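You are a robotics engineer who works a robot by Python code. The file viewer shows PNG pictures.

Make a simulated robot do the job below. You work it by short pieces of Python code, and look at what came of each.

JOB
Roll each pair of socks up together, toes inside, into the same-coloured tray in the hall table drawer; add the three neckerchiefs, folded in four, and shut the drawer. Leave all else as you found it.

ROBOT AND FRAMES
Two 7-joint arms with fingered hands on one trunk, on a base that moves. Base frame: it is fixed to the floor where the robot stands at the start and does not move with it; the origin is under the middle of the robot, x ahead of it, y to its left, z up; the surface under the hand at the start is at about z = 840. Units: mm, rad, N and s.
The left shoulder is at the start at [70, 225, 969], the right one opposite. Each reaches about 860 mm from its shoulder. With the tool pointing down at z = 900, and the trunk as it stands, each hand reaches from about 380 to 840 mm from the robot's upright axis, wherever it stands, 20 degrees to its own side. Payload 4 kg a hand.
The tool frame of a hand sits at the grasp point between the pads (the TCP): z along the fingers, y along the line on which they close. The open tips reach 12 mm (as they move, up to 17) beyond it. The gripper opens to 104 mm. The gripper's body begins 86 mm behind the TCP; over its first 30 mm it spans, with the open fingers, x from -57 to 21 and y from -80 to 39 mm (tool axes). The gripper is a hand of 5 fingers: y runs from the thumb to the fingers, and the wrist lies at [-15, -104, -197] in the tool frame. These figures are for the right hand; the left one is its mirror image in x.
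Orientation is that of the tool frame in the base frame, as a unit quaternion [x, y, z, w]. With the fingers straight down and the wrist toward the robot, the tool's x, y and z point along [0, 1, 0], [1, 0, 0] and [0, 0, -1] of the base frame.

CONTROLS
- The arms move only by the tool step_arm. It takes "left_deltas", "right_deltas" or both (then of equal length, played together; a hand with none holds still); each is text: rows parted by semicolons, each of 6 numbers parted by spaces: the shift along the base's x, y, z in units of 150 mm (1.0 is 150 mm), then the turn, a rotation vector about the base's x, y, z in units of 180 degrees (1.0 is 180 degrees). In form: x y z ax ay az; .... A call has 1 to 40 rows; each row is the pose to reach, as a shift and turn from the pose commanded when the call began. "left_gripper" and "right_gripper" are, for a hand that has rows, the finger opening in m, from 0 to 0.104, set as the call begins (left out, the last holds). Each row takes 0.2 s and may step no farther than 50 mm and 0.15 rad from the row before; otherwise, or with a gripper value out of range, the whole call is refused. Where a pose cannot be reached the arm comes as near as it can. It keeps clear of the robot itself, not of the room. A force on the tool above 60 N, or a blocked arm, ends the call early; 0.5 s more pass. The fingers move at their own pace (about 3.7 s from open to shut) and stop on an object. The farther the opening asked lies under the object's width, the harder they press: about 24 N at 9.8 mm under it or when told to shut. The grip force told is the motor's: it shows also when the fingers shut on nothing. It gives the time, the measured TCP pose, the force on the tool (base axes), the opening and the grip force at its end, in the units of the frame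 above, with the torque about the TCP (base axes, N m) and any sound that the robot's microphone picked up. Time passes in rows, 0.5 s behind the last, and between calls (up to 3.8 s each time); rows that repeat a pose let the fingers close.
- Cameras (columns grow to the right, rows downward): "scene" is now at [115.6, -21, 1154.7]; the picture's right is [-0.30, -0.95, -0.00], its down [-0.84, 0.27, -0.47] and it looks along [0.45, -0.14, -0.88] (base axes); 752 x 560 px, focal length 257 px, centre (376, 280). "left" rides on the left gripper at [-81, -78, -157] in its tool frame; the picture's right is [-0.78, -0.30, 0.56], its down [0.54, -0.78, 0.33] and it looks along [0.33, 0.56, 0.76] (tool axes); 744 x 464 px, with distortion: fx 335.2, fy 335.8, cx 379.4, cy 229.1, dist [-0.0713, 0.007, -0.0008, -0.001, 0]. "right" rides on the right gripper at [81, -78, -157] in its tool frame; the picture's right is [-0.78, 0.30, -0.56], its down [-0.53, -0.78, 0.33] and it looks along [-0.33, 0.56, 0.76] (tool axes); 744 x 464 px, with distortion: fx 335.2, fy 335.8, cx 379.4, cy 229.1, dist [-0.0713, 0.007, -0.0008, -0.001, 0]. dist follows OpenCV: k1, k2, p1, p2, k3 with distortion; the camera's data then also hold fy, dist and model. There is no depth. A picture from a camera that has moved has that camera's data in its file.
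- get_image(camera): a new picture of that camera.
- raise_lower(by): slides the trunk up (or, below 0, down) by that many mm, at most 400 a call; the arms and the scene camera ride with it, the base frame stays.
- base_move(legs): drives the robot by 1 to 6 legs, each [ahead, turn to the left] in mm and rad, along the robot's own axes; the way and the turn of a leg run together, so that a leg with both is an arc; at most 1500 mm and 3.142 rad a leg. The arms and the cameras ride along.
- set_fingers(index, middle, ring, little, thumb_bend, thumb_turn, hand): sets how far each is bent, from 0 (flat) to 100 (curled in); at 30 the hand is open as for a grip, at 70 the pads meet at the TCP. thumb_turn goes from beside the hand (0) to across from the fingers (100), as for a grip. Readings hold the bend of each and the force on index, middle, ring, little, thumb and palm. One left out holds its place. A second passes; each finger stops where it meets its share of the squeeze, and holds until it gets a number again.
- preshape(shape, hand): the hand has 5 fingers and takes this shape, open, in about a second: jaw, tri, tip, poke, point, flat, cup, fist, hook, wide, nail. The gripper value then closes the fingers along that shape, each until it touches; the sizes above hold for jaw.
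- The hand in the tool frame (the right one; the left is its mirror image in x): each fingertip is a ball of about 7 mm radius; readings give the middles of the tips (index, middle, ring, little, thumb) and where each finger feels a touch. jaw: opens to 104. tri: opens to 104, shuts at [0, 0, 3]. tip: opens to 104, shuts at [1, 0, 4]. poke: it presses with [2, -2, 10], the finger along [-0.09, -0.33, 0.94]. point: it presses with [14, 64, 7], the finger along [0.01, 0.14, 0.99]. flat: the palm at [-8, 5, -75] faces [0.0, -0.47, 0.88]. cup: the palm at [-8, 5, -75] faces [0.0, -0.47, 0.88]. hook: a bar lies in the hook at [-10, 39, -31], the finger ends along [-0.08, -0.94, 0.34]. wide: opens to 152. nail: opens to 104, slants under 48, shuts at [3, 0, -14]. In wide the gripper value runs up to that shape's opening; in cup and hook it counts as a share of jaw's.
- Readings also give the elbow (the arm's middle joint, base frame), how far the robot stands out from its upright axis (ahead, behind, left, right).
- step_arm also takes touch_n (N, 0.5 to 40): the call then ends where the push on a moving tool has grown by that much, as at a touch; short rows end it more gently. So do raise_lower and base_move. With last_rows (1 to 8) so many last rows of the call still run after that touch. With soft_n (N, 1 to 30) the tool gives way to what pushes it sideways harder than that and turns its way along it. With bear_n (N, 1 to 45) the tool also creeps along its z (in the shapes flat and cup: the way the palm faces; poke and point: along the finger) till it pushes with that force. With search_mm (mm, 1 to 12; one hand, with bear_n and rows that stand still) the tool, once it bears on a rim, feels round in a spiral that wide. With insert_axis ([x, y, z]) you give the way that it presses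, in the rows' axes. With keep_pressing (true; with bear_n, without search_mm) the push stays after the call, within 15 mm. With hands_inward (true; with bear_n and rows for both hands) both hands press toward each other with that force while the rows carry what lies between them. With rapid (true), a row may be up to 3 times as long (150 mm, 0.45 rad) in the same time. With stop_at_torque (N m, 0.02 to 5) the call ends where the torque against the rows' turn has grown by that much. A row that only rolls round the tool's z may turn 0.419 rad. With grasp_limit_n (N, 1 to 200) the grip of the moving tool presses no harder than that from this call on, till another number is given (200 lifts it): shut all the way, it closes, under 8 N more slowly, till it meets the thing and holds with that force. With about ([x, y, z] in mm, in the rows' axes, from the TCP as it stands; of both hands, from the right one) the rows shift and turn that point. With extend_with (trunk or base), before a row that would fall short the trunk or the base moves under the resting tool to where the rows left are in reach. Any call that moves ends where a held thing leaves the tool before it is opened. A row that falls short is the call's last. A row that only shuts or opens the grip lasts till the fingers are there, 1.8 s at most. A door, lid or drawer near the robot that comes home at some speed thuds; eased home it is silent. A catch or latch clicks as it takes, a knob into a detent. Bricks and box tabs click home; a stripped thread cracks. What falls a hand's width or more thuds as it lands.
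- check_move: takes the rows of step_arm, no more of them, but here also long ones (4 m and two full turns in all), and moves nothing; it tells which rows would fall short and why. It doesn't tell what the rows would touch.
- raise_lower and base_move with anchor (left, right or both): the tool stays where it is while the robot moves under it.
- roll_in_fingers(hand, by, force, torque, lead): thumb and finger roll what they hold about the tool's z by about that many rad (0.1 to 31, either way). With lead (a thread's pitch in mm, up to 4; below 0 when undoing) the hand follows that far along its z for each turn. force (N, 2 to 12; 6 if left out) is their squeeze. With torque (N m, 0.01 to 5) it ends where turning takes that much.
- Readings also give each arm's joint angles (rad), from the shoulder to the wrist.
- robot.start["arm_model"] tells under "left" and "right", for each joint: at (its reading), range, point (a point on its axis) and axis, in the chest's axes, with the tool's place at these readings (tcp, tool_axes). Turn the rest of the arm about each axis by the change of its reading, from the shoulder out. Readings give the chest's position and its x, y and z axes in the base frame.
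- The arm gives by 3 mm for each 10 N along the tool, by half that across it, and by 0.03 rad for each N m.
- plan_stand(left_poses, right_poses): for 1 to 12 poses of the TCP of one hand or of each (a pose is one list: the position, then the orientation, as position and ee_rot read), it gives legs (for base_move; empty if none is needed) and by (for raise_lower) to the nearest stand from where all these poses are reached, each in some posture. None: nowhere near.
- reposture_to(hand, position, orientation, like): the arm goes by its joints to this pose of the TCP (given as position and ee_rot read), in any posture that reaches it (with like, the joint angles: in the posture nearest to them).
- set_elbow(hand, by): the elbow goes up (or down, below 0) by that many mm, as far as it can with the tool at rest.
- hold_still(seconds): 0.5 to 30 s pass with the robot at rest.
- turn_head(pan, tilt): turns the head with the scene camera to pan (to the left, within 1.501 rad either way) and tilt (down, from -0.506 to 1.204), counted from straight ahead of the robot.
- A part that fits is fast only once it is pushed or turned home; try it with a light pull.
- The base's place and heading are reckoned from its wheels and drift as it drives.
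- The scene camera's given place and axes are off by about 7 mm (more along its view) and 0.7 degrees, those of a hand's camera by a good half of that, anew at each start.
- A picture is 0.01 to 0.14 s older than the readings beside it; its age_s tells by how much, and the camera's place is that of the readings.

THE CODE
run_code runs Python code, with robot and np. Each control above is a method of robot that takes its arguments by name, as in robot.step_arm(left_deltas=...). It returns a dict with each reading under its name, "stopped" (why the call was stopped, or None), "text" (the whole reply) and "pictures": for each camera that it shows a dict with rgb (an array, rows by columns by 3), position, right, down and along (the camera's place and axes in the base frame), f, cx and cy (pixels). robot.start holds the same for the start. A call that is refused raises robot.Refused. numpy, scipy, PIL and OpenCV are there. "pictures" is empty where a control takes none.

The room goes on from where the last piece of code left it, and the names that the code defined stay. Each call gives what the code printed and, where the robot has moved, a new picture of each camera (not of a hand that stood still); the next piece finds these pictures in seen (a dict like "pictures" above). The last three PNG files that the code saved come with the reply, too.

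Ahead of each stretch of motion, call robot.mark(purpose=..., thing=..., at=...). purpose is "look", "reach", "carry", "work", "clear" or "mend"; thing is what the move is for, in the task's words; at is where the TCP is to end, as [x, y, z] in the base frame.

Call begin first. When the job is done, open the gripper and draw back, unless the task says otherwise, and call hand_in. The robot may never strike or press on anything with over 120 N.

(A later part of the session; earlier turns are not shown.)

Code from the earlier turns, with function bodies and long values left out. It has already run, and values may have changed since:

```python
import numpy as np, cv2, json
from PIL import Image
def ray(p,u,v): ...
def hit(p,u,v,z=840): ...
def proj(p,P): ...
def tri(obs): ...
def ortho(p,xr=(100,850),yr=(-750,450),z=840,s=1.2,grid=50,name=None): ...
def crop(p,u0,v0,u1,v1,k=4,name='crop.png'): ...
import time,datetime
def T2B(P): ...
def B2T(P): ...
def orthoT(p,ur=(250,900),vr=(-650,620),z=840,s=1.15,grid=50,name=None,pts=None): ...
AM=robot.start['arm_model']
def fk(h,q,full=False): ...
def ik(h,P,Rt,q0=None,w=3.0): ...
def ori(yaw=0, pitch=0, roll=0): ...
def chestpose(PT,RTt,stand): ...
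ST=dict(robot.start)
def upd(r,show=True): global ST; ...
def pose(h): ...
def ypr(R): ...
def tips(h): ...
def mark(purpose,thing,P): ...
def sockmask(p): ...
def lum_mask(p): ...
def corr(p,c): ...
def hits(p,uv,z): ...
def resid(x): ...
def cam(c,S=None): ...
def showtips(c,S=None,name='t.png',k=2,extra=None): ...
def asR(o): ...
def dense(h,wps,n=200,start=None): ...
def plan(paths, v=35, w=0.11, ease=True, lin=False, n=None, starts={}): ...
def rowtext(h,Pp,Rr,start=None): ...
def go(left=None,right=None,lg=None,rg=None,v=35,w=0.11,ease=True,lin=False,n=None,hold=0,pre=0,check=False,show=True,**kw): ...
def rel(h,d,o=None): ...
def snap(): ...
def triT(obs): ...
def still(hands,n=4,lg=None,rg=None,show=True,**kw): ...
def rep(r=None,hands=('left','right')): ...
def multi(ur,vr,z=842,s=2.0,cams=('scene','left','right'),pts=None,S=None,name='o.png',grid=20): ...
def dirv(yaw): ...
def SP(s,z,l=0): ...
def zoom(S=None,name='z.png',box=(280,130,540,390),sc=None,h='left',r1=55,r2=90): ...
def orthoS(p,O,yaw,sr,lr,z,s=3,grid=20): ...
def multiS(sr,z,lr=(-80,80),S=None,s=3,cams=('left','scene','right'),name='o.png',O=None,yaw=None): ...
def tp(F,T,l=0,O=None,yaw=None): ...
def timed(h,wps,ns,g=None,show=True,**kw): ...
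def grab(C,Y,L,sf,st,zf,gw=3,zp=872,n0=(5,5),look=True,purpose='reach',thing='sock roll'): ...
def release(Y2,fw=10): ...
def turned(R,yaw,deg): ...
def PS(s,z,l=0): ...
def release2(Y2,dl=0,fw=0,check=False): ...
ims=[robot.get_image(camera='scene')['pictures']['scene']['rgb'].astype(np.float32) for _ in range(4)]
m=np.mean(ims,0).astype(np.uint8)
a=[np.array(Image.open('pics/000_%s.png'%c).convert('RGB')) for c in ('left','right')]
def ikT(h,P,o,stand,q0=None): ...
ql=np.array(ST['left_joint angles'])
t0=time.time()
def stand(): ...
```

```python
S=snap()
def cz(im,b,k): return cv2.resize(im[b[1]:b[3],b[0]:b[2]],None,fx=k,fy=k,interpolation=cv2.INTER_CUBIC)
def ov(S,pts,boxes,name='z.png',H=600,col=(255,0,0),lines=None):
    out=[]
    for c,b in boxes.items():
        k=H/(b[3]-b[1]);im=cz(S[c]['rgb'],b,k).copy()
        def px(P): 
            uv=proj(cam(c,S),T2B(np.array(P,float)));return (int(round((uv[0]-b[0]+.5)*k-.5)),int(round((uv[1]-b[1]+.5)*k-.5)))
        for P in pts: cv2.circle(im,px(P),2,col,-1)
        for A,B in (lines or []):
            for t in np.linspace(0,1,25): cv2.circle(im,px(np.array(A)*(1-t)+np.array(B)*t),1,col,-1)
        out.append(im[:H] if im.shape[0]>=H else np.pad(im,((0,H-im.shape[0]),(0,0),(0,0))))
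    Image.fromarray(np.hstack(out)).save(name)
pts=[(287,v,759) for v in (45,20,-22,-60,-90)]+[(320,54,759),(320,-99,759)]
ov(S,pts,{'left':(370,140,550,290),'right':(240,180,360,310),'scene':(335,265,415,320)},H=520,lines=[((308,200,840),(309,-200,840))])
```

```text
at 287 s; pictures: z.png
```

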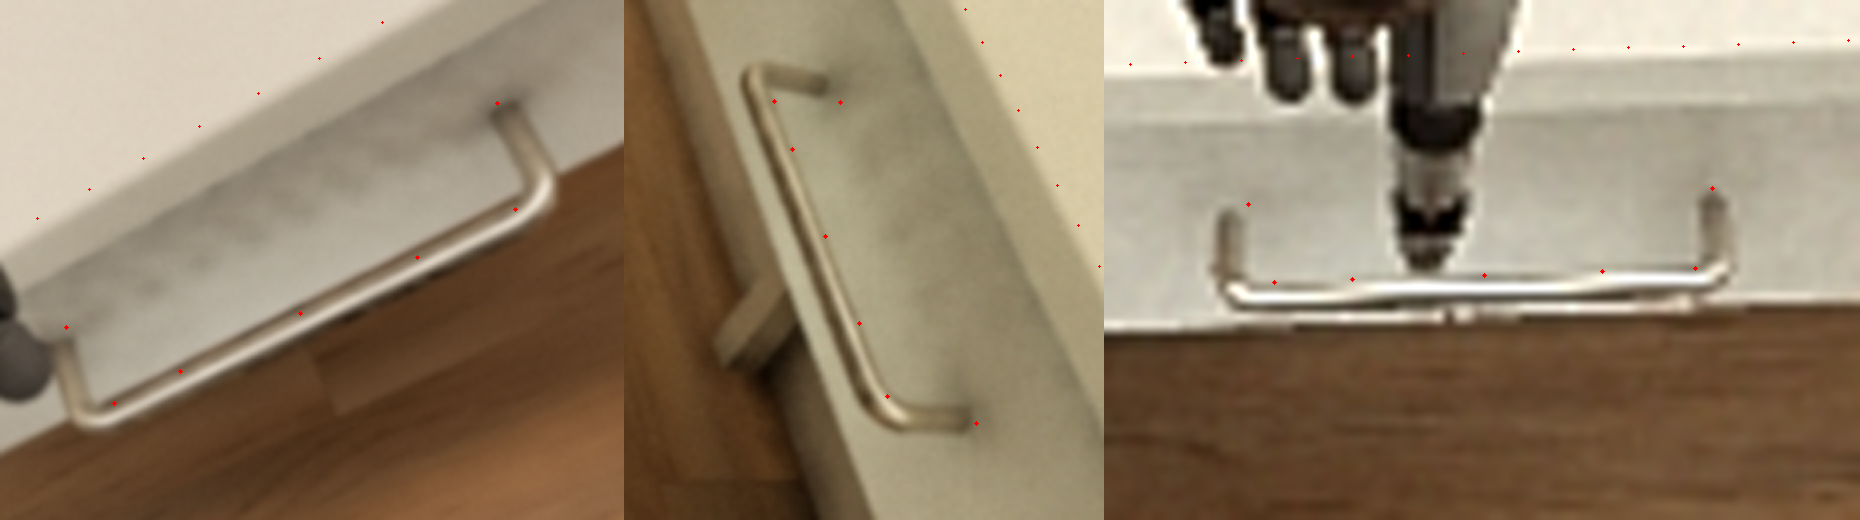

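```python
BX={'left':(370,140,550,290),'right':(240,180,360,310),'scene':(335,265,415,320)}
def unpx(boxes,H,c,x,y):
    off=0
    for k_,b in boxes.items():
        k=H/(b[3]-b[1])
        if k_==c: return ((x-off+.5)/k-.5+b[0],(y+.5)/k-.5+b[1])
        off+=int(round((b[2]-b[0])*k))
def tr3(boxes,H,S,**o): return triT([(cam(c,S),*unpx(boxes,H,c,*xy)) for c,xy in o.items()])
print('post L',tr3(BX,520,S,left=(62,342),right=(822,87),scene=(1230,218)))
print('post R',tr3(BX,520,S,left=(506,110),right=(965,419),scene=(1714,201)))
print('corner L',tr3(BX,520,S,left=(87,424),right=(750,70),scene=(1228,296)))
print('corner R',tr3(BX,520,S,left=(548,196),right=(886,418),scene=(1722,274)))
for c,xy in (('left',(20,255)),('left',(500,2)),('right',(945,5)),('right',(1095,290)),('scene',(1130,74)),('scene',(1840,51))):
    print(c,B2T(hit(cam(c,S),*unpx(BX,520,c,*xy),839)).round(1))
go(right=[((190,-130,850),(30,-50)),((240,-50,775),(3,-68)),((288,-50,757),(3,-68)),((100,-50,757),(3,-68)),((0,-50,757),(3,-68)),((-50,-50,757),(3,-68))],check=True,v=48,w=0.14,ease=False)
```

```text
post L (array([314.3,  58.9, 759.1]), array([2.3, 1.5, 0.9]))
post R (array([314.5, -99.4, 760.4]), array([1.5, 0.6, 1. ]))
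corner L (array([282.8,  58.8, 758.4]), array([2.9, 2. , 1. ]))
corner R (array([284.9, -98.6, 758.4]), array([1.6, 1.3, 0.4]))
left [301.5  24.9 839. ]
left [ 298.3 -108.1  839. ]
right [300.1  16.7 839. ]
right [ 302.4 -109.2  839. ]
scene [305.   83.2 839. ]
scene [ 305.4 -130.6  839. ]
every row is in reach
right fingertips at the last pose, as now bent (base frame): [[-50.0, -31.0, 773.0], [-53.0, -48.0, 773.0], [-60.0, -63.0, 775.0], [-74.0, -76.0, 781.0], [-66.0, -34.0, 738.0]]
at 287 s; pictures: scene
```

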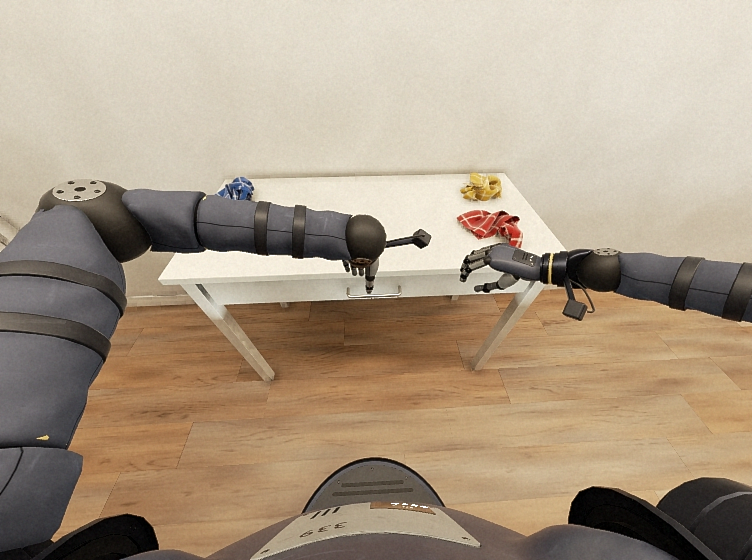

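```python
WR=[((185,-125,850),(28,-52)),((232,-42,780),(3,-67)),((262,-28,766),(1,-68))]
WL=[((270,120,945),(2,-8)),((350,250,955),(-10,-20)),((385,330,955),(-18,-25))]
go(left=WL,right=WR,check=True)
mark('reach','hall table drawer',(289.5,-28,756))
r=go(left=WL,right=WR,rg=32,lg=60,v=35)
S=snap()
ov(S,[(283,v,758.5) for v in (45,20,-22,-60,-90)]+[(315,59,759),(315,-99,759)],{'right':(250,130,560,400),'scene':(335,255,435,345)},H=700)
```

```text
every row is in reach
left fingertips at the last pose, as now bent (base frame): [[476.0, 199.0, 963.0], [486.0, 213.0, 963.0], [494.0, 228.0, 967.0], [499.0, 243.0, 978.0], [438.0, 232.0, 941.0]]
right fingertips at the last pose, as now bent (base frame): [[257.0, -92.0, 782.0], [253.0, -108.0, 782.0], [246.0, -123.0, 784.0], [232.0, -136.0, 790.0], [241.0, -94.0, 747.0]]
t 293.2 stopped: None {}
  left P [385.1 329.5 955.3] ypr [-18.3 -25.   -0.1] F [-2.2  0.3 -0.1] w 58.1 gf 0.0 ff [0.1, 0.0, 0.1, 0.1, 0.1, 0.0] q [ 1.88  0.9  -2.33  1.4   1.07 -0.04  0.82]
  right P [262.5 -28.1 766.3] ypr [  1.2 -68.   -0.4] F [-4.4 -0.8  0.4] w 31.2 gf 0.0 ff [0.0, 0.0, 0.0, 0.0, 0.0, 0.0] q [ 0.38  0.22 -1.16  1.22 -1.62 -1.11  2.13]
  rows 15 wall 5s
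at 293 s; pictures: scene, right, left, z.png
```

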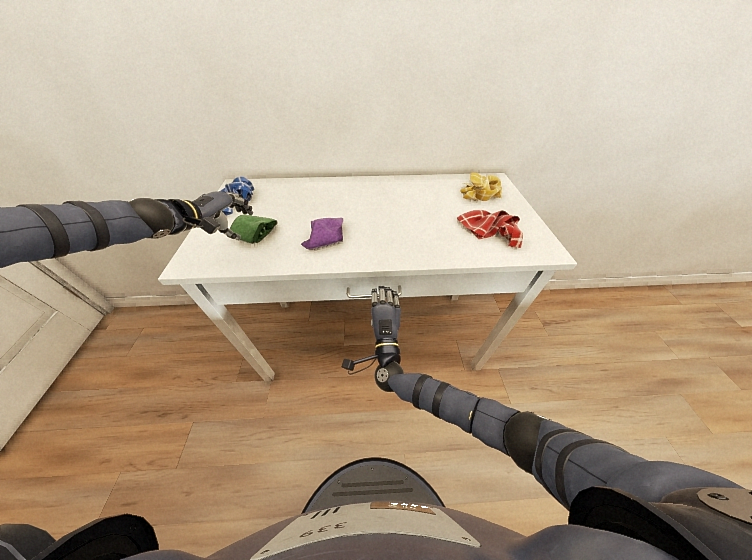

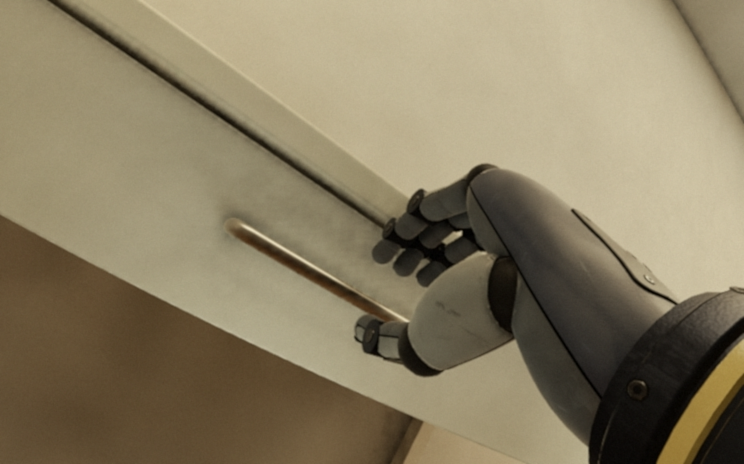

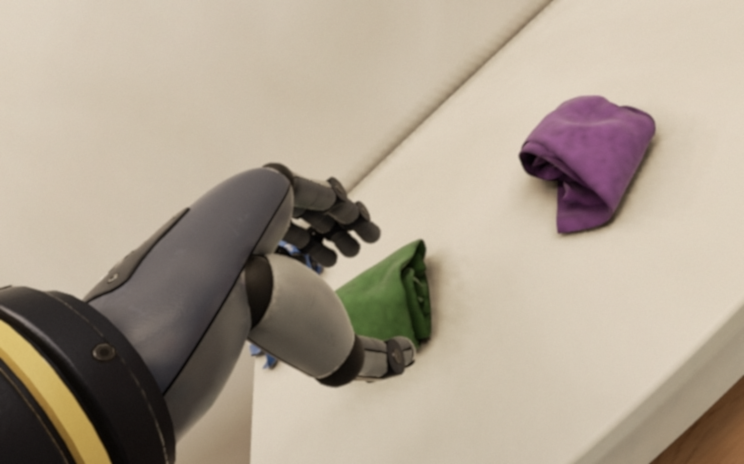

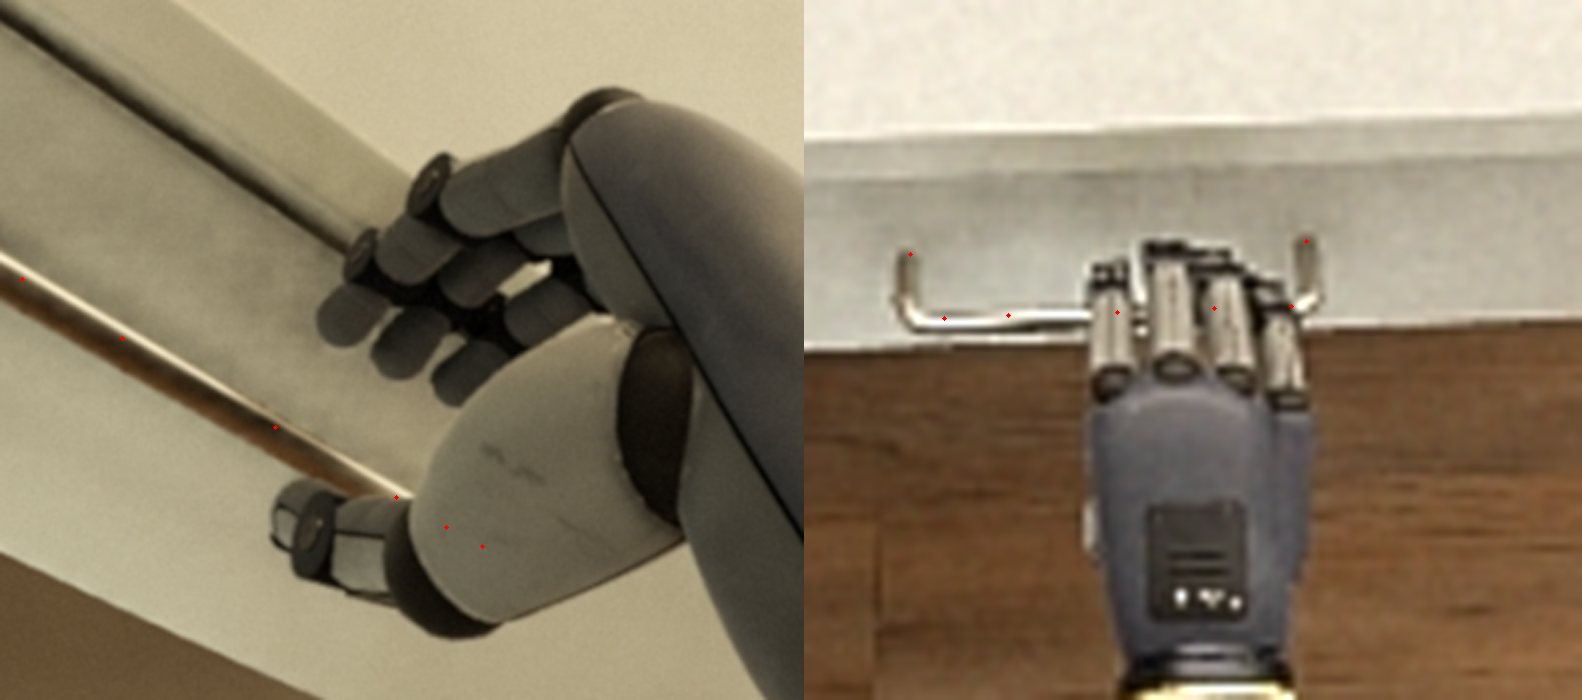

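```python
r=go(right=[((289.5,-28,756),(0,-68))],v=12,n=4)
mark('work','hall table drawer',(289.5,-28,756))
r=still(['right'],n=6,rg=0)
print(tips('right').round(1))
```

```text
t 294.4 stopped: None {}
  right P [288.8 -27.7 756.2] ypr [  1.  -68.   -0.6] F [-4.5 -2.2 -0.4] w 31.2 gf 0.0 ff [0.1, 0.0, 0.0, 0.0, 0.0, 0.0] q [ 0.44  0.16 -1.16  1.07 -1.63 -1.1   2.21]
  rows 4 wall 1s
t 297.6 stopped: None {'left_mean force': [-1.29, 1.19, 0.72], 'right_mean force': [-2.55, -0.71, -0.39], 'right_touch': [[11.8, 1.5, -6.6], [-9.0, -0.6, -3.4], [-27.4, 0.8, -4.8], [-41.3, 1.1, -11.2], [1.3, -7.1, -7.1]]}
  right P [291.5 -29.2 753.4] ypr [  2.  -67.8  -1.8] F [ 1.4 -1.8 -0.4] w 0.0 gf 23.9 ff [12.1, 3.5, 3.8, 6.3, 23.1, 0.0] q [ 0.44  0.16 -1.16  1.06 -1.64 -1.1   2.21]
  wall 4s
[[293.8 -18.6 753.3]
 [293.  -38.6 752. ]
 [292.9 -56.2 755.1]
 [280.9 -69.8 763.1]
 [290.5 -27.7 745.6]]
at 298 s; pictures: scene, right
```

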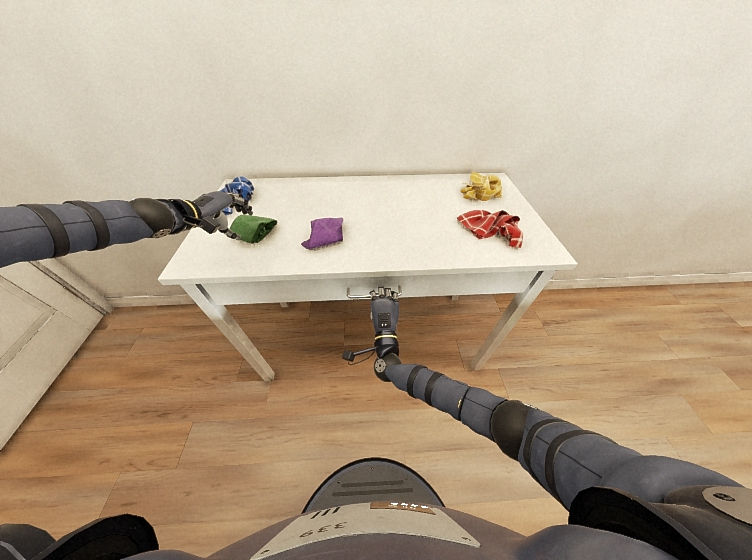

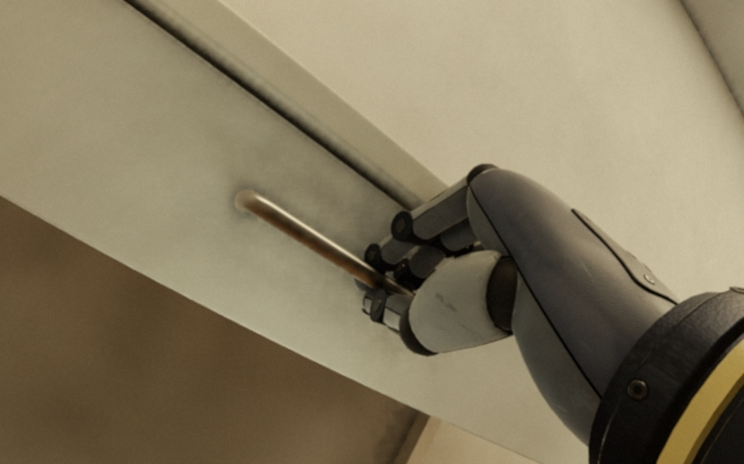

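```python
P,R=pose('right')
mark('work','hall table drawer',P+[-220,0,0])
r=go(right=[(P+[-8,0,0],None),(P+[-220,0,0],None)],v=14,lin=True,soft_n=6)
print(r['text'][-600:])
```

```text
t 301.6 stopped: None {'right_touch': [[7.8, 1.2, -4.6], None, [-27.3, 0.8, -5.0], [-41.8, 3.1, -11.3], [1.0, -5.7, -5.2]]}
  right P [ 71.4 -30.2 752.6] ypr [  1.9 -67.9  -1.9] F [ 2.2 -2.4  0.1] w 0.0 gf 24.5 ff [10.9, 0.0, 2.4, 4.6, 23.0, 0.0] q [ 0.03  0.35 -1.28  1.56 -1.8  -1.36  1.98]
  rows 18 wall 6s
, [-42.4, 6.8, -12.0], [1.4, -7.3, 1.6]]
right_touch: [[7.8, 1.2, -4.6], -, [-27.3, 0.8, -5.0], [-41.8, 3.1, -11.3], [1.0, -5.7, -5.2]]
right_joint angles: [0.028, 0.353, -1.276, 1.562, -1.798, -1.358, 1.977]
right_elbow: [-319.0, -241.0, 852.0]
right joints allow a turn about the tool's z of: [1.571, -4.538]
trunk travel left (down, up): [-663.0, 277.0]
robot x, y, heading: [-314.5, 90.1, -0.264]
stands out: [770.0, 270.0, 550.0, 390.0]
chest position: [-315.6, 90.1, 1167.8]
chest axes: [[0.965, -0.2621, -0.001], [0.2621, 0.965, 0.0004], [0.0009, -0.0006, 1.0]]
head pan, tilt: [-0.052, 0.852]
at 302 s; pictures: scene, right
```

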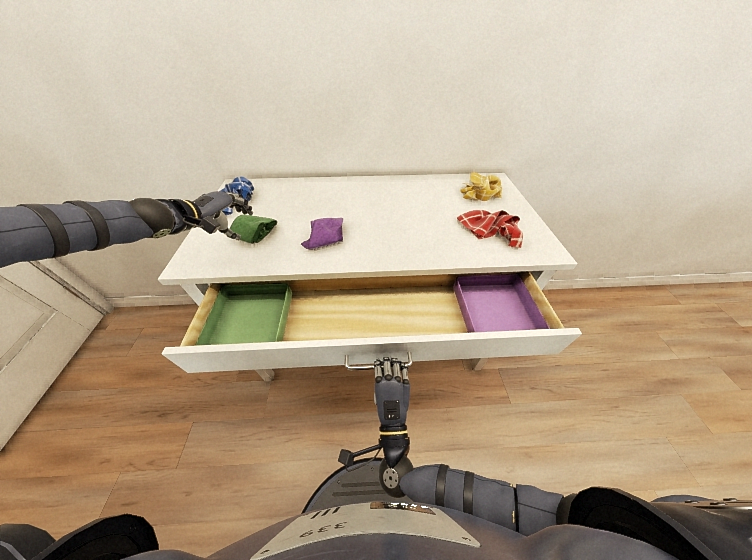

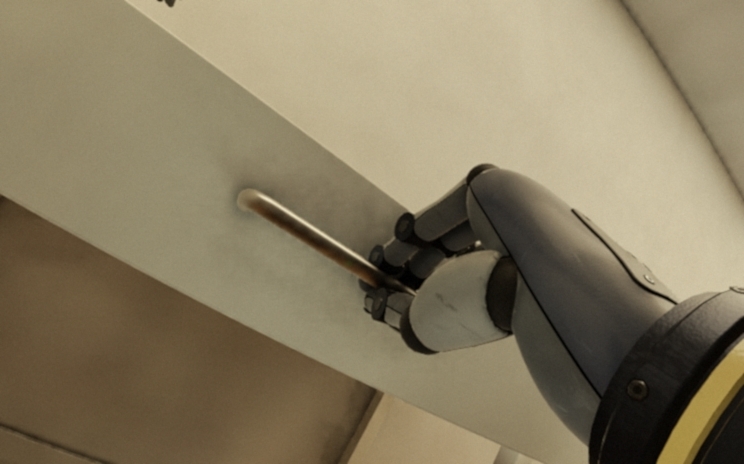

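```python
def avg(c,n=4):
    ps=[robot.get_image(camera=c)['pictures'][c] for _ in range(n)]
    p=dict(ps[0]);p['rgb']=np.mean([q['rgb'].astype(np.float32) for q in ps],0).round().astype(np.uint8);return p
def snap2(n=3): return {c:avg(c,n) for c in ('scene','left','right')}
S=snap2()
Image.fromarray(cz(S['scene']['rgb'],(150,255,330,385),10)).save('z1.png')
Image.fromarray(cz(S['scene']['rgb'],(420,245,600,375),10)).save('z2.png')
Image.fromarray(S['left']['rgb']).save('r.png')
```

```text
at 302 s; pictures: z1.png, z2.png, r.png
```

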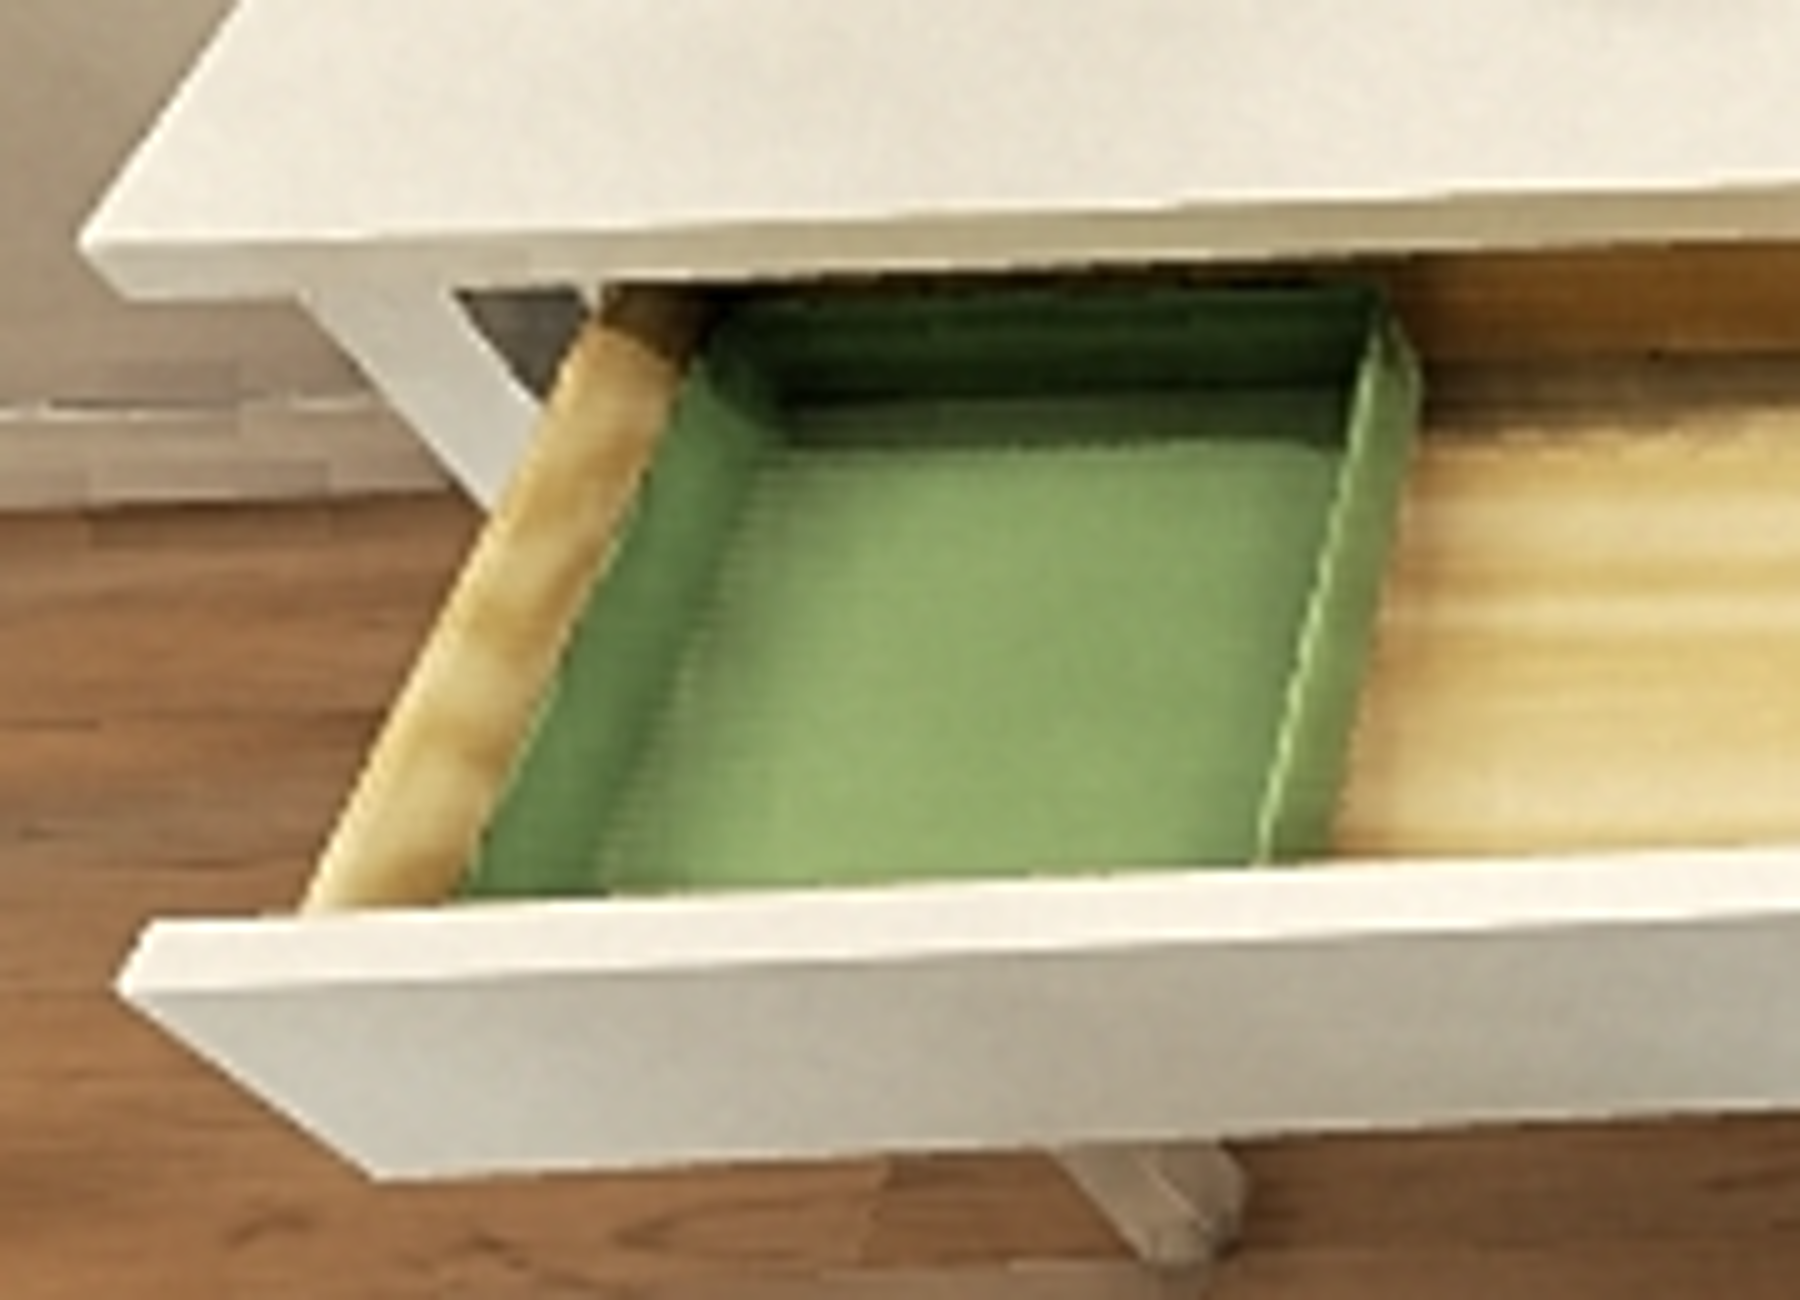

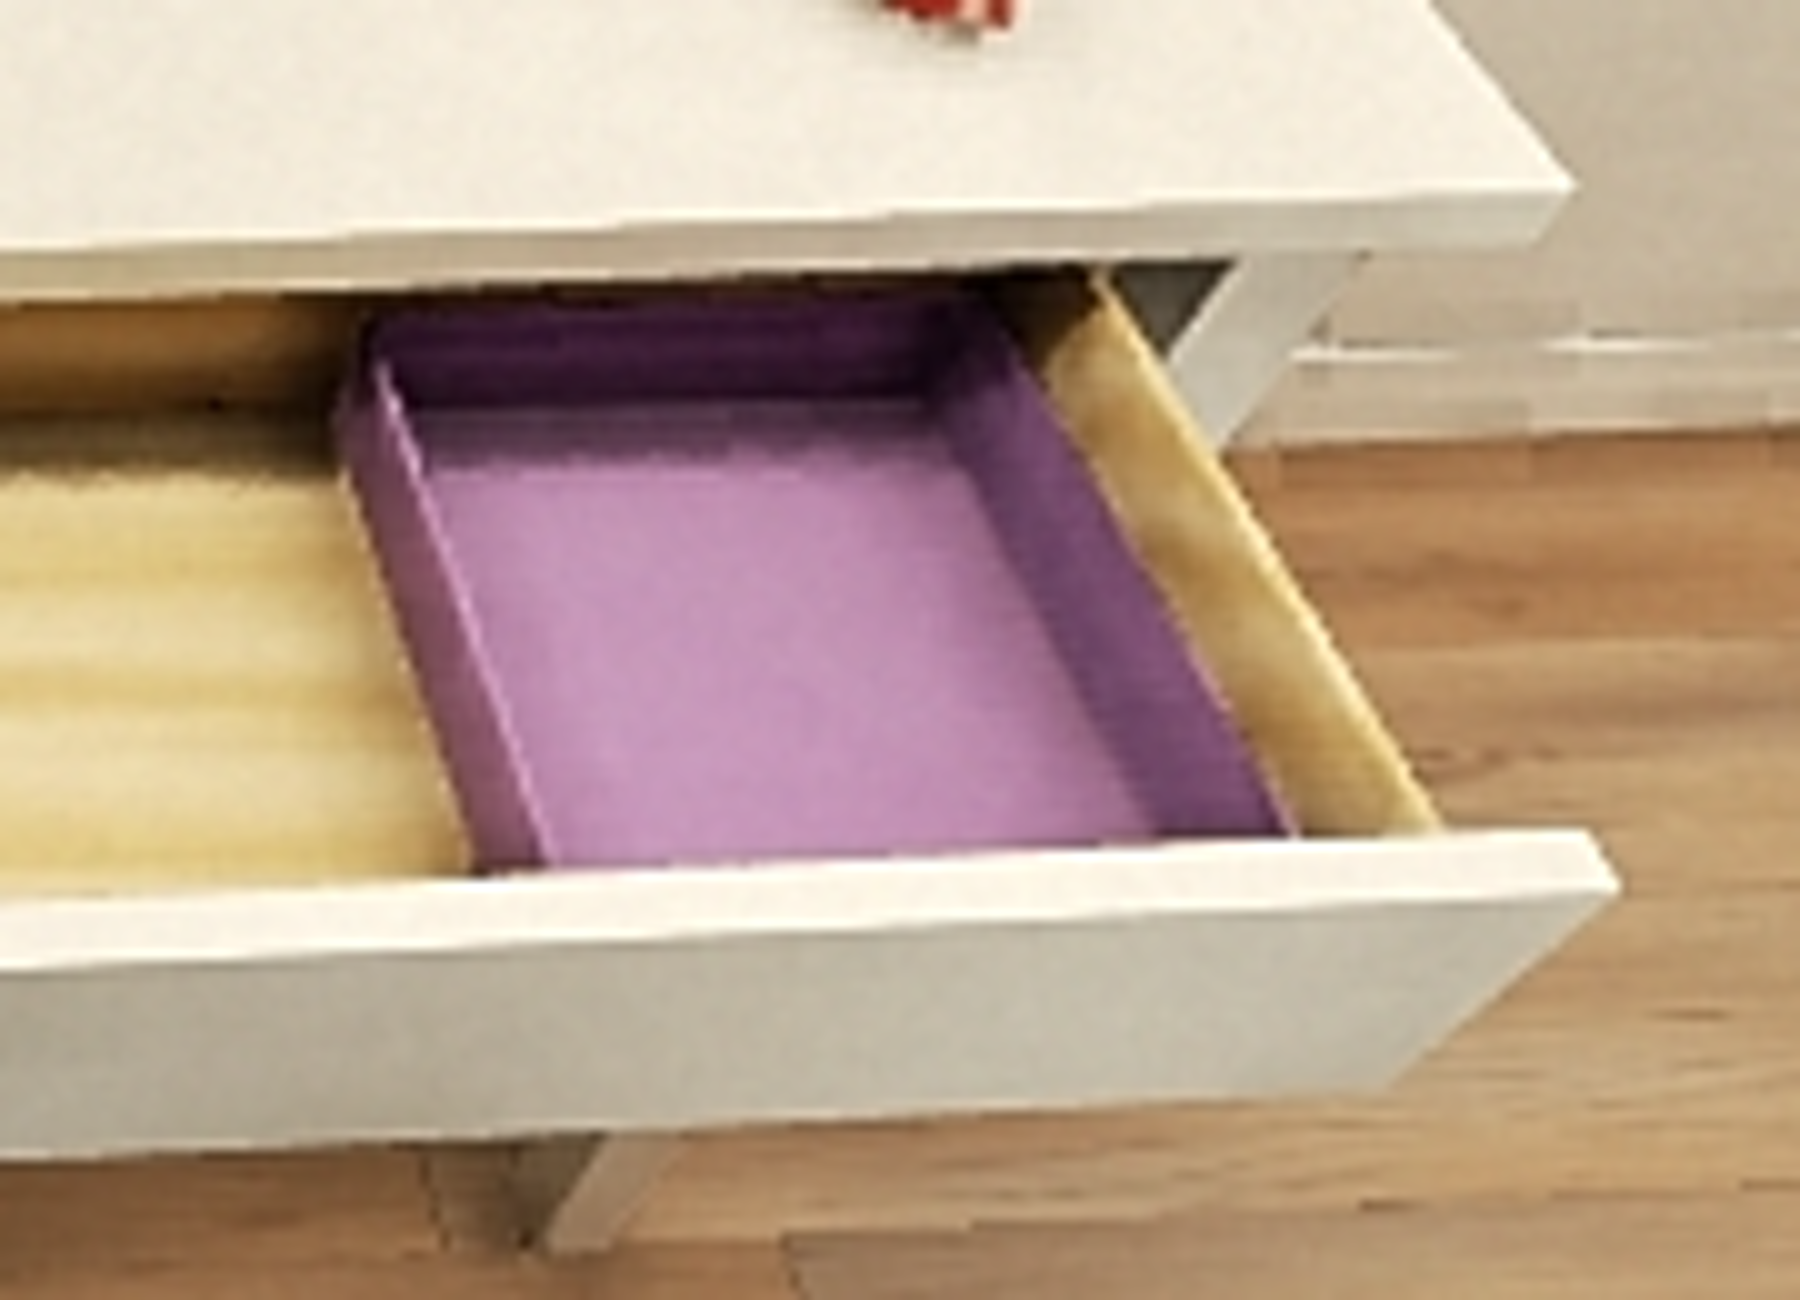

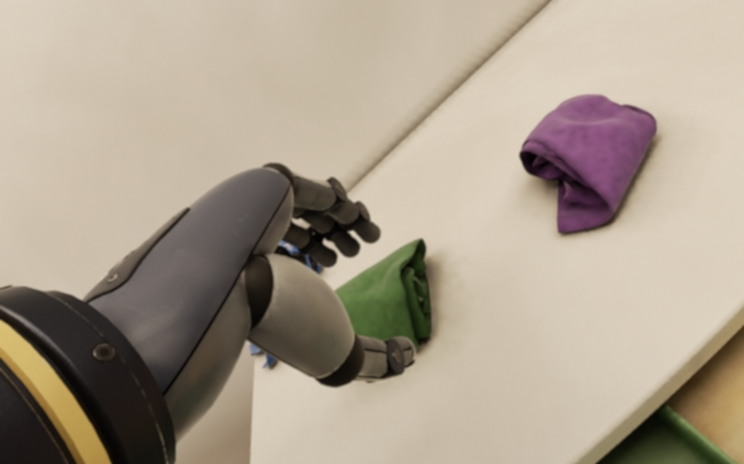

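```python
sc=cam('scene',S)
def onplane(p,uv,axis,val):
    o,d=ray(p,*uv);o=B2T(o);d=B2T(d);return (o+d*(val-o[axis])/d[axis]).round(1)
L1=lambda x,y:((x+.5)/10-.5+150,(y+.5)/10-.5+255)
L2=lambda x,y:((x+.5)/10-.5+420,(y+.5)/10-.5+245)
uf=315+4-220
print('front top L',onplane(sc,L1(118,992),0,uf),'bot L',onplane(sc,L1(378,1180),0,uf))
print('front top R',onplane(sc,L2(1620,887),0,uf),'bot R',onplane(sc,L2(1385,1088),0,uf))
print('table corners',onplane(sc,L1(80,243),2,839),onplane(sc,L2(1577,185),2,839), onplane(sc,L1(130,300),0,304))
zt=onplane(sc,L1(118,992),0,uf)[2]
print('front inner top',onplane(sc,L1(155,926),2,zt),onplane(sc,L2(1583,832),2,zt))
for z in (712,720,728):
    print(z,'back wall foot',onplane(sc,L1(1700,352),2,z),onplane(sc,L2(100,413),2,z))
    print('  green floor back',onplane(sc,L1(780,405),2,z+3),onplane(sc,L1(1350,380),2,z+3),'left',onplane(sc,L1(600,870),2,z+3),'outer right foot',onplane(sc,L1(1420,370),2,z),onplane(sc,L1(1330,850),2,z))
    print('  purple floor back',onplane(sc,L2(410,410),2,z+3),onplane(sc,L2(930,400),2,z+3),'right',onplane(sc,L2(1155,830),2,z+3),'outer left foot',onplane(sc,L2(335,430),2,z),onplane(sc,L2(475,870),2,z))
for z in (760,768,775):
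    print(z,'green rim',onplane(sc,L1(1383,287),2,z),onplane(sc,L1(1263,860),2,z),onplane(sc,L1(725,305),2,z),onplane(sc,L1(455,895),2,z))
    print(z,'purple rim',onplane(sc,L2(365,325),2,z),onplane(sc,L2(552,870),2,z),onplane(sc,L2(975,295),2,z),onplane(sc,L2(1298,835),2,z))
```

```text
front top L [ 99.  492.4 796. ] bot L [ 99.  493.8 680.9]
front top R [  99.  -521.9  813.5] bot R [  99.  -524.2  702. ]
table corners [301.6 575.3 839. ] [ 312.3 -618.4  839. ] [304.  579.4 812. ]
front inner top [115.9 492.  796. ] [ 124.1 -537.8  796. ]
712 back wall foot [347.7 157.2 712. ] [ 348.7 -208.5  712. ]
  green floor back [336.  449.8 715. ] [338.4 268.8 715. ] left [171.3 445.6 715. ] outer right foot [344.  247.9 712. ] [170.1 244.1 712. ]
  purple floor back [ 343.1 -311.3  715. ] [ 339.9 -486.9  715. ] right [ 175.  -487.7  715. ] outer left foot [ 338.  -285.4  712. ] [ 172.3 -285.8  712. ]
720 back wall foot [341.1 155.3 720. ] [ 342.1 -206.   720. ]
  green floor back [329.5 444.3 723. ] [331.9 265.5 723. ] left [166.8 440.1 723. ] outer right foot [337.5 244.9 720. ] [165.7 241.1 720. ]
  purple floor back [ 336.6 -307.5  723. ] [ 333.4 -481.   723. ] right [ 170.5 -481.8  723. ] outer left foot [ 331.6 -282.   720. ] [ 167.9 -282.4  720. ]
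728 back wall foot [334.6 153.4 728. ] [ 335.6 -203.5  728. ]
  green floor back [323.1 438.9 731. ] [325.4 262.2 731. ] left [162.4 434.7 731. ] outer right foot [331.  241.9 728. ] [161.3 238.2 728. ]
  purple floor back [ 330.  -303.7  731. ] [ 326.9 -475.1  731. ] right [ 166.  -475.9  731. ] outer left foot [ 325.2 -278.5  728. ] [ 163.5 -278.9  728. ]
760 green rim [338.8 247.  760. ] [141.5 243.2 760. ] [340.2 448.9 760. ] [140.7 449.7 760. ]
760 purple rim [ 342. -285.  760.] [ 144.8 -285.9  760. ] [ 346.5 -485.9  760. ] [ 146.5 -492.8  760. ]
768 green rim [331.9 243.7 768. ] [137.2 240.1 768. ] [333.2 443.  768. ] [136.3 443.8 768. ]
768 purple rim [ 335.  -281.2  768. ] [ 140.4 -282.2  768. ] [ 339.4 -479.5  768. ] [ 142.  -486.4  768. ]
775 green rim [325.8 240.9 775. ] [133.3 237.3 775. ] [327.1 437.9 775. ] [132.5 438.7 775. ]
775 purple rim [ 328.9 -278.   775. ] [ 136.5 -278.9  775. ] [ 333.3 -474.   775. ] [ 138.1 -480.8  775. ]
at 302 s; pictures: none, as the robot has not moved
```

```python
P,R=pose('right')
mark('work','hall table drawer',P+[-35,0,0])
r=go(right=[(P+[-35,0,0],None)],n=9,ease=False,lin=True,touch_n=9)
print(r['text'][:300])
```

```text
t 303.8 stopped: None {'right_touch': [[7.6, 1.0, -4.6], None, [-27.4, 0.5, -5.7], [-41.5, 3.5, -11.5], [0.8, -6.0, -5.9]]}
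  right P [ 36.1 -30.3 752.6] ypr [  2.  -67.8  -1.8] F [ 0.9 -5.2 -0.6] w 0.0 gf 23.5 ff [10.9, 0.1, 2.5, 4.5, 23.1, 0.0] q [-0.03  0.37 -1.31  1.59 -1.84 -1.4   1.96]
  rows 9 wall 3s
time: 303.8
left_position: [458.3, 217.3, 954.9]
left_ee_rot: [0.859, 0.464, 0.102, 0.19]
left_wrist_force: [-1.2, 0.1, 0.9]
left_moment: [0.08, -0.25, 0.09]
left_width: 58.1
left_grip_force: 0.1
left_shape: jaw
left_bend: [47.0, 47.0, 47.0, 47.0, 48.0, 100.0]
left_finger forces: [0.1, 0.0, 0.0, 0.0
at 304 s; pictures: scene, right
```

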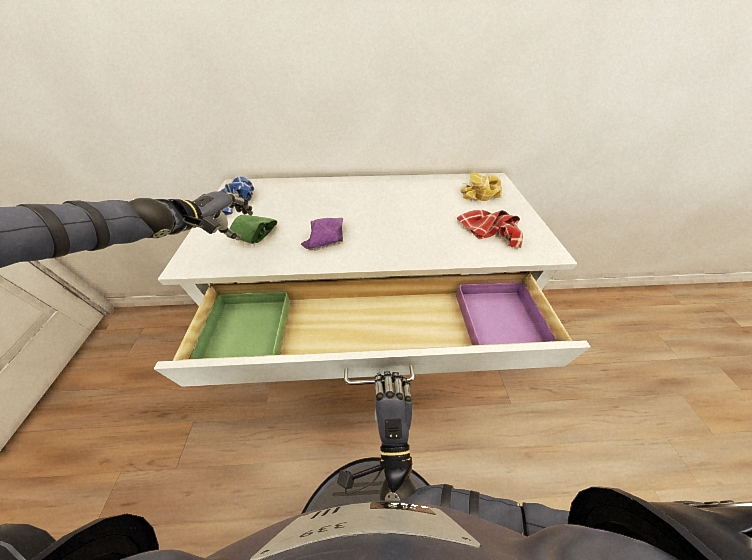

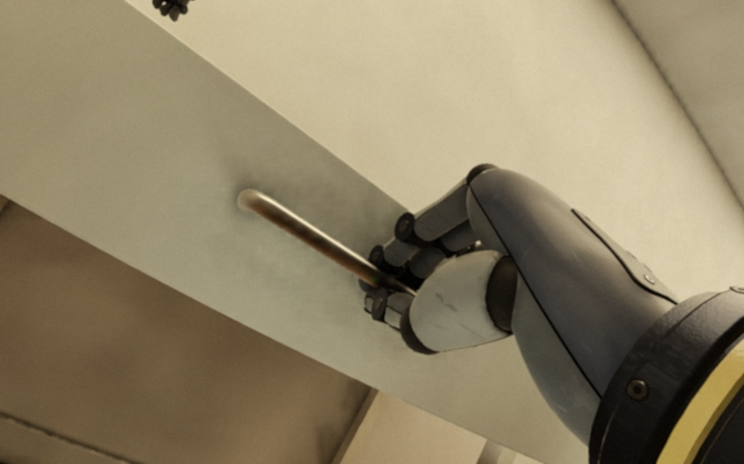

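```python
WR=[((8,-32,764),(3,-68)),((12,-55,825),(12,-62)),((60,-55,880),(20,-50)),((170,0,935),(22,-33)),((250,70,945),(18,-25))]
WL=[((385,330,955),None),((370,335,955),None),((340,345,952),None),((310,355,948),None),((295,362,945),(-20,-25))]
r=go(left=WL,right=WR,check=True)
```

```text
every row is in reach
left fingertips at the last pose, as now bent (base frame): [[404.0, 248.0, 957.0], [414.0, 262.0, 957.0], [422.0, 277.0, 961.0], [428.0, 291.0, 973.0], [351.0, 293.0, 927.0]]
right fingertips at the last pose, as now bent (base frame): [[260.0, 14.0, 946.0], [258.0, -5.0, 946.0], [261.0, -23.0, 949.0], [261.0, -37.0, 962.0], [253.0, 5.0, 944.0]]
at 304 s; pictures: scene
```

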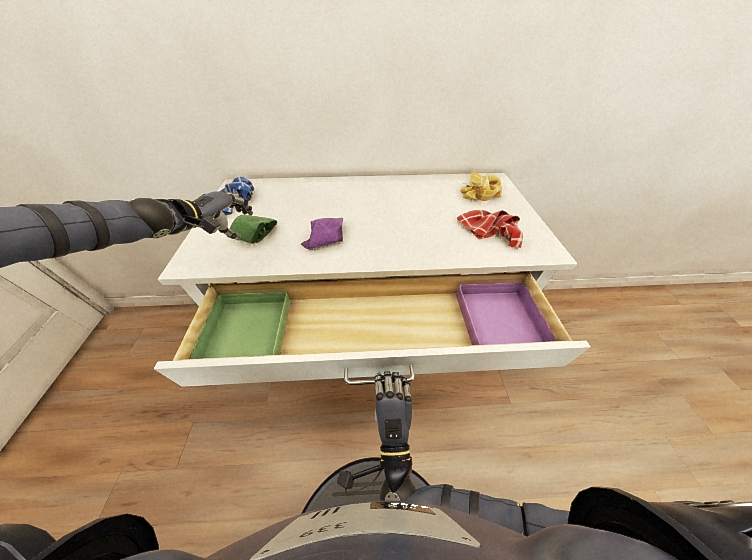

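```python
mark('clear','hall table drawer',(8,-32,764))
r=go(right=WR[:1],rg=36,pre=5,v=14,ease=False)
mark('reach','purple pair of socks',(410,70,945))
r=go(left=WL[1:],right=WR[1:],rg=76,lg=76,v=38)
r=upd(robot.base_move(legs=[[155,0]]))
print(stand())
S=snap2()
multi((380,600),(20,470),z=870,s=1.45,S=S)
```

```text
t 307.7 stopped: None {}
  right P [  5.4 -29.4 767.2] ypr [  1.5 -68.2   1.3] F [-1.4 -1.6  0. ] w 37.1 gf 0.1 ff [0.0, 0.0, 0.0, 0.1, 0.1, 0.0] q [-0.07  0.42 -1.34  1.68 -1.89 -1.42  1.96]
  rows 3 wall 4s
t 310.6 stopped: None {}
  left P [294.6 362.3 945.1] ypr [-19.8 -25.2   0. ] F [-1.6  1.1 -0.4] w 75.3 gf 0.1 ff [0.1, 0.0, 0.0, 0.0, 0.0, 0.0] q [ 1.94  1.23 -2.31  1.71  0.97 -0.11  0.71]
  right P [250.9  70.1 945.8] ypr [ 18.  -25.4   0.3] F [-1.4  0.7 -0.3] w 74.5 gf 0.0 ff [0.0, 0.1, 0.1, 0.1, 0.0, 0.0] q [ 0.87  0.22 -1.07  1.84  0.06 -1.31  0.91]
  rows 12 wall 3s
t 312.4 stopped: None {}
  left P [451.5 362.3 943.6] ypr [-19.7 -25.   -0. ] F [-1.9  0.6  0.1] w 75.3 gf 0.0 ff [0.0, 0.0, 0.1, 0.0, 0.0, 0.0] q [ 1.94  1.23 -2.31  1.71  0.97 -0.11  0.71]
  right P [407.2  69.8 944.2] ypr [ 17.9 -25.4   0.4] F [-3.1  0.8 -0.6] w 74.5 gf 0.0 ff [0.1, 0.0, 0.1, 0.0, 0.0, 0.1] q [ 0.86  0.22 -1.07  1.85  0.06 -1.31  0.92]
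(np.float64(-172.47932449180735), np.float64(5.378905357954019), np.float64(-0.11094141251692487), np.float64(1167.3))
at 312 s; pictures: scene, right, left, o.png
```

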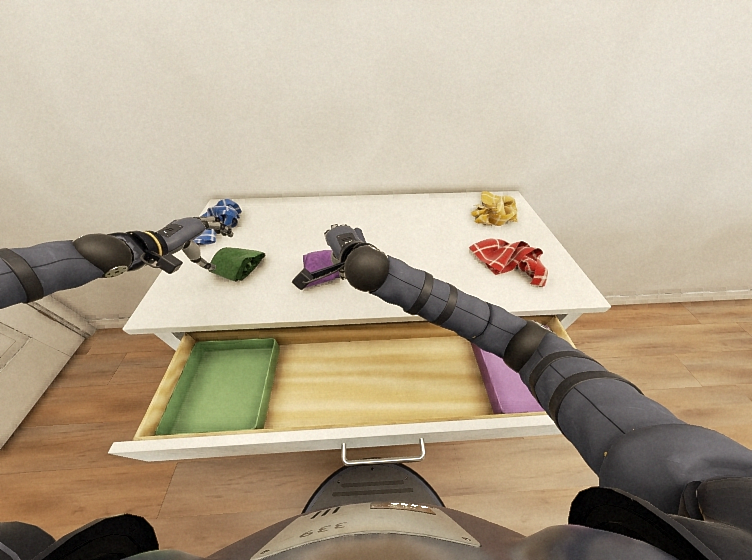

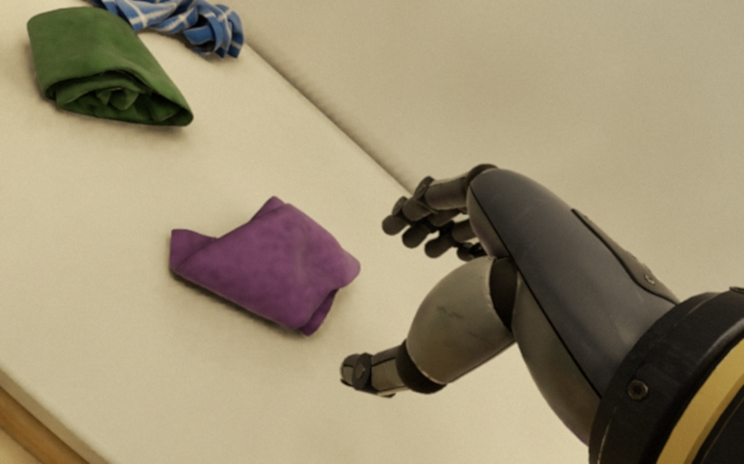

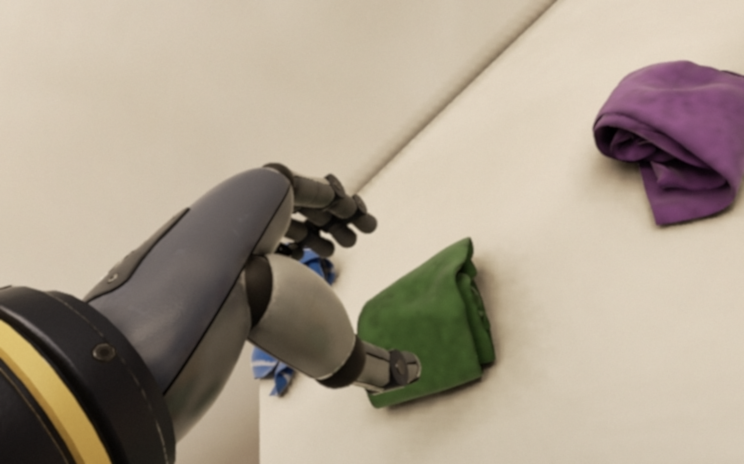

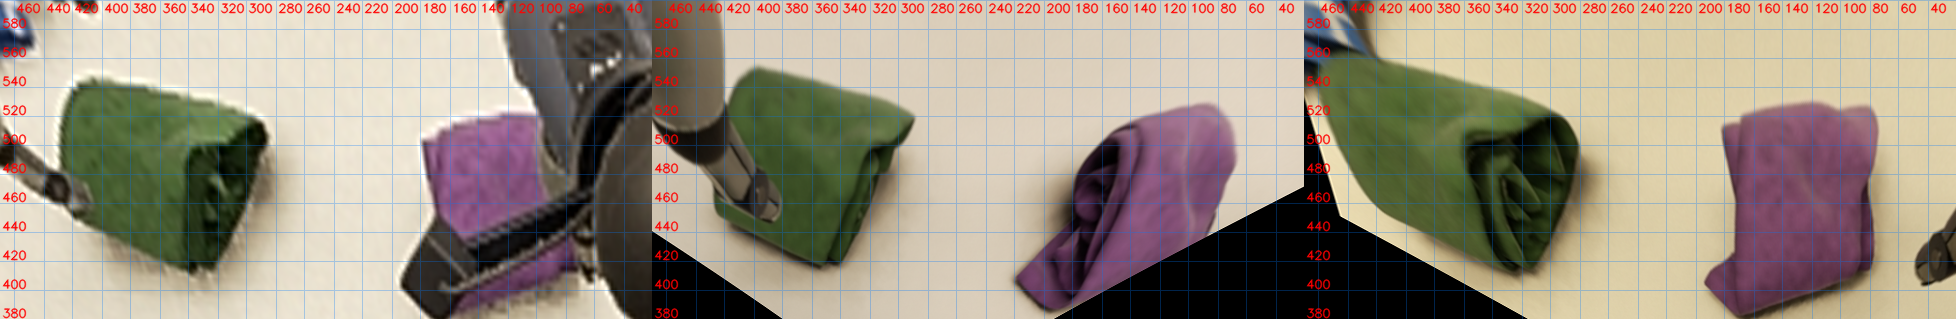

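```python
sc=cam('scene',S)
a=orthoT(sc,(20,360),(-560,560),z=762,s=1.7,grid=20);b=orthoT(sc,(20,360),(-560,560),z=714,s=1.7,grid=20);c=orthoT(sc,(20,360),(-560,560),z=805,s=1.7,grid=20)
Image.fromarray(np.vstack([c,a,b])).save('o.png')
```

```text
at 312 s; pictures: o.png
```

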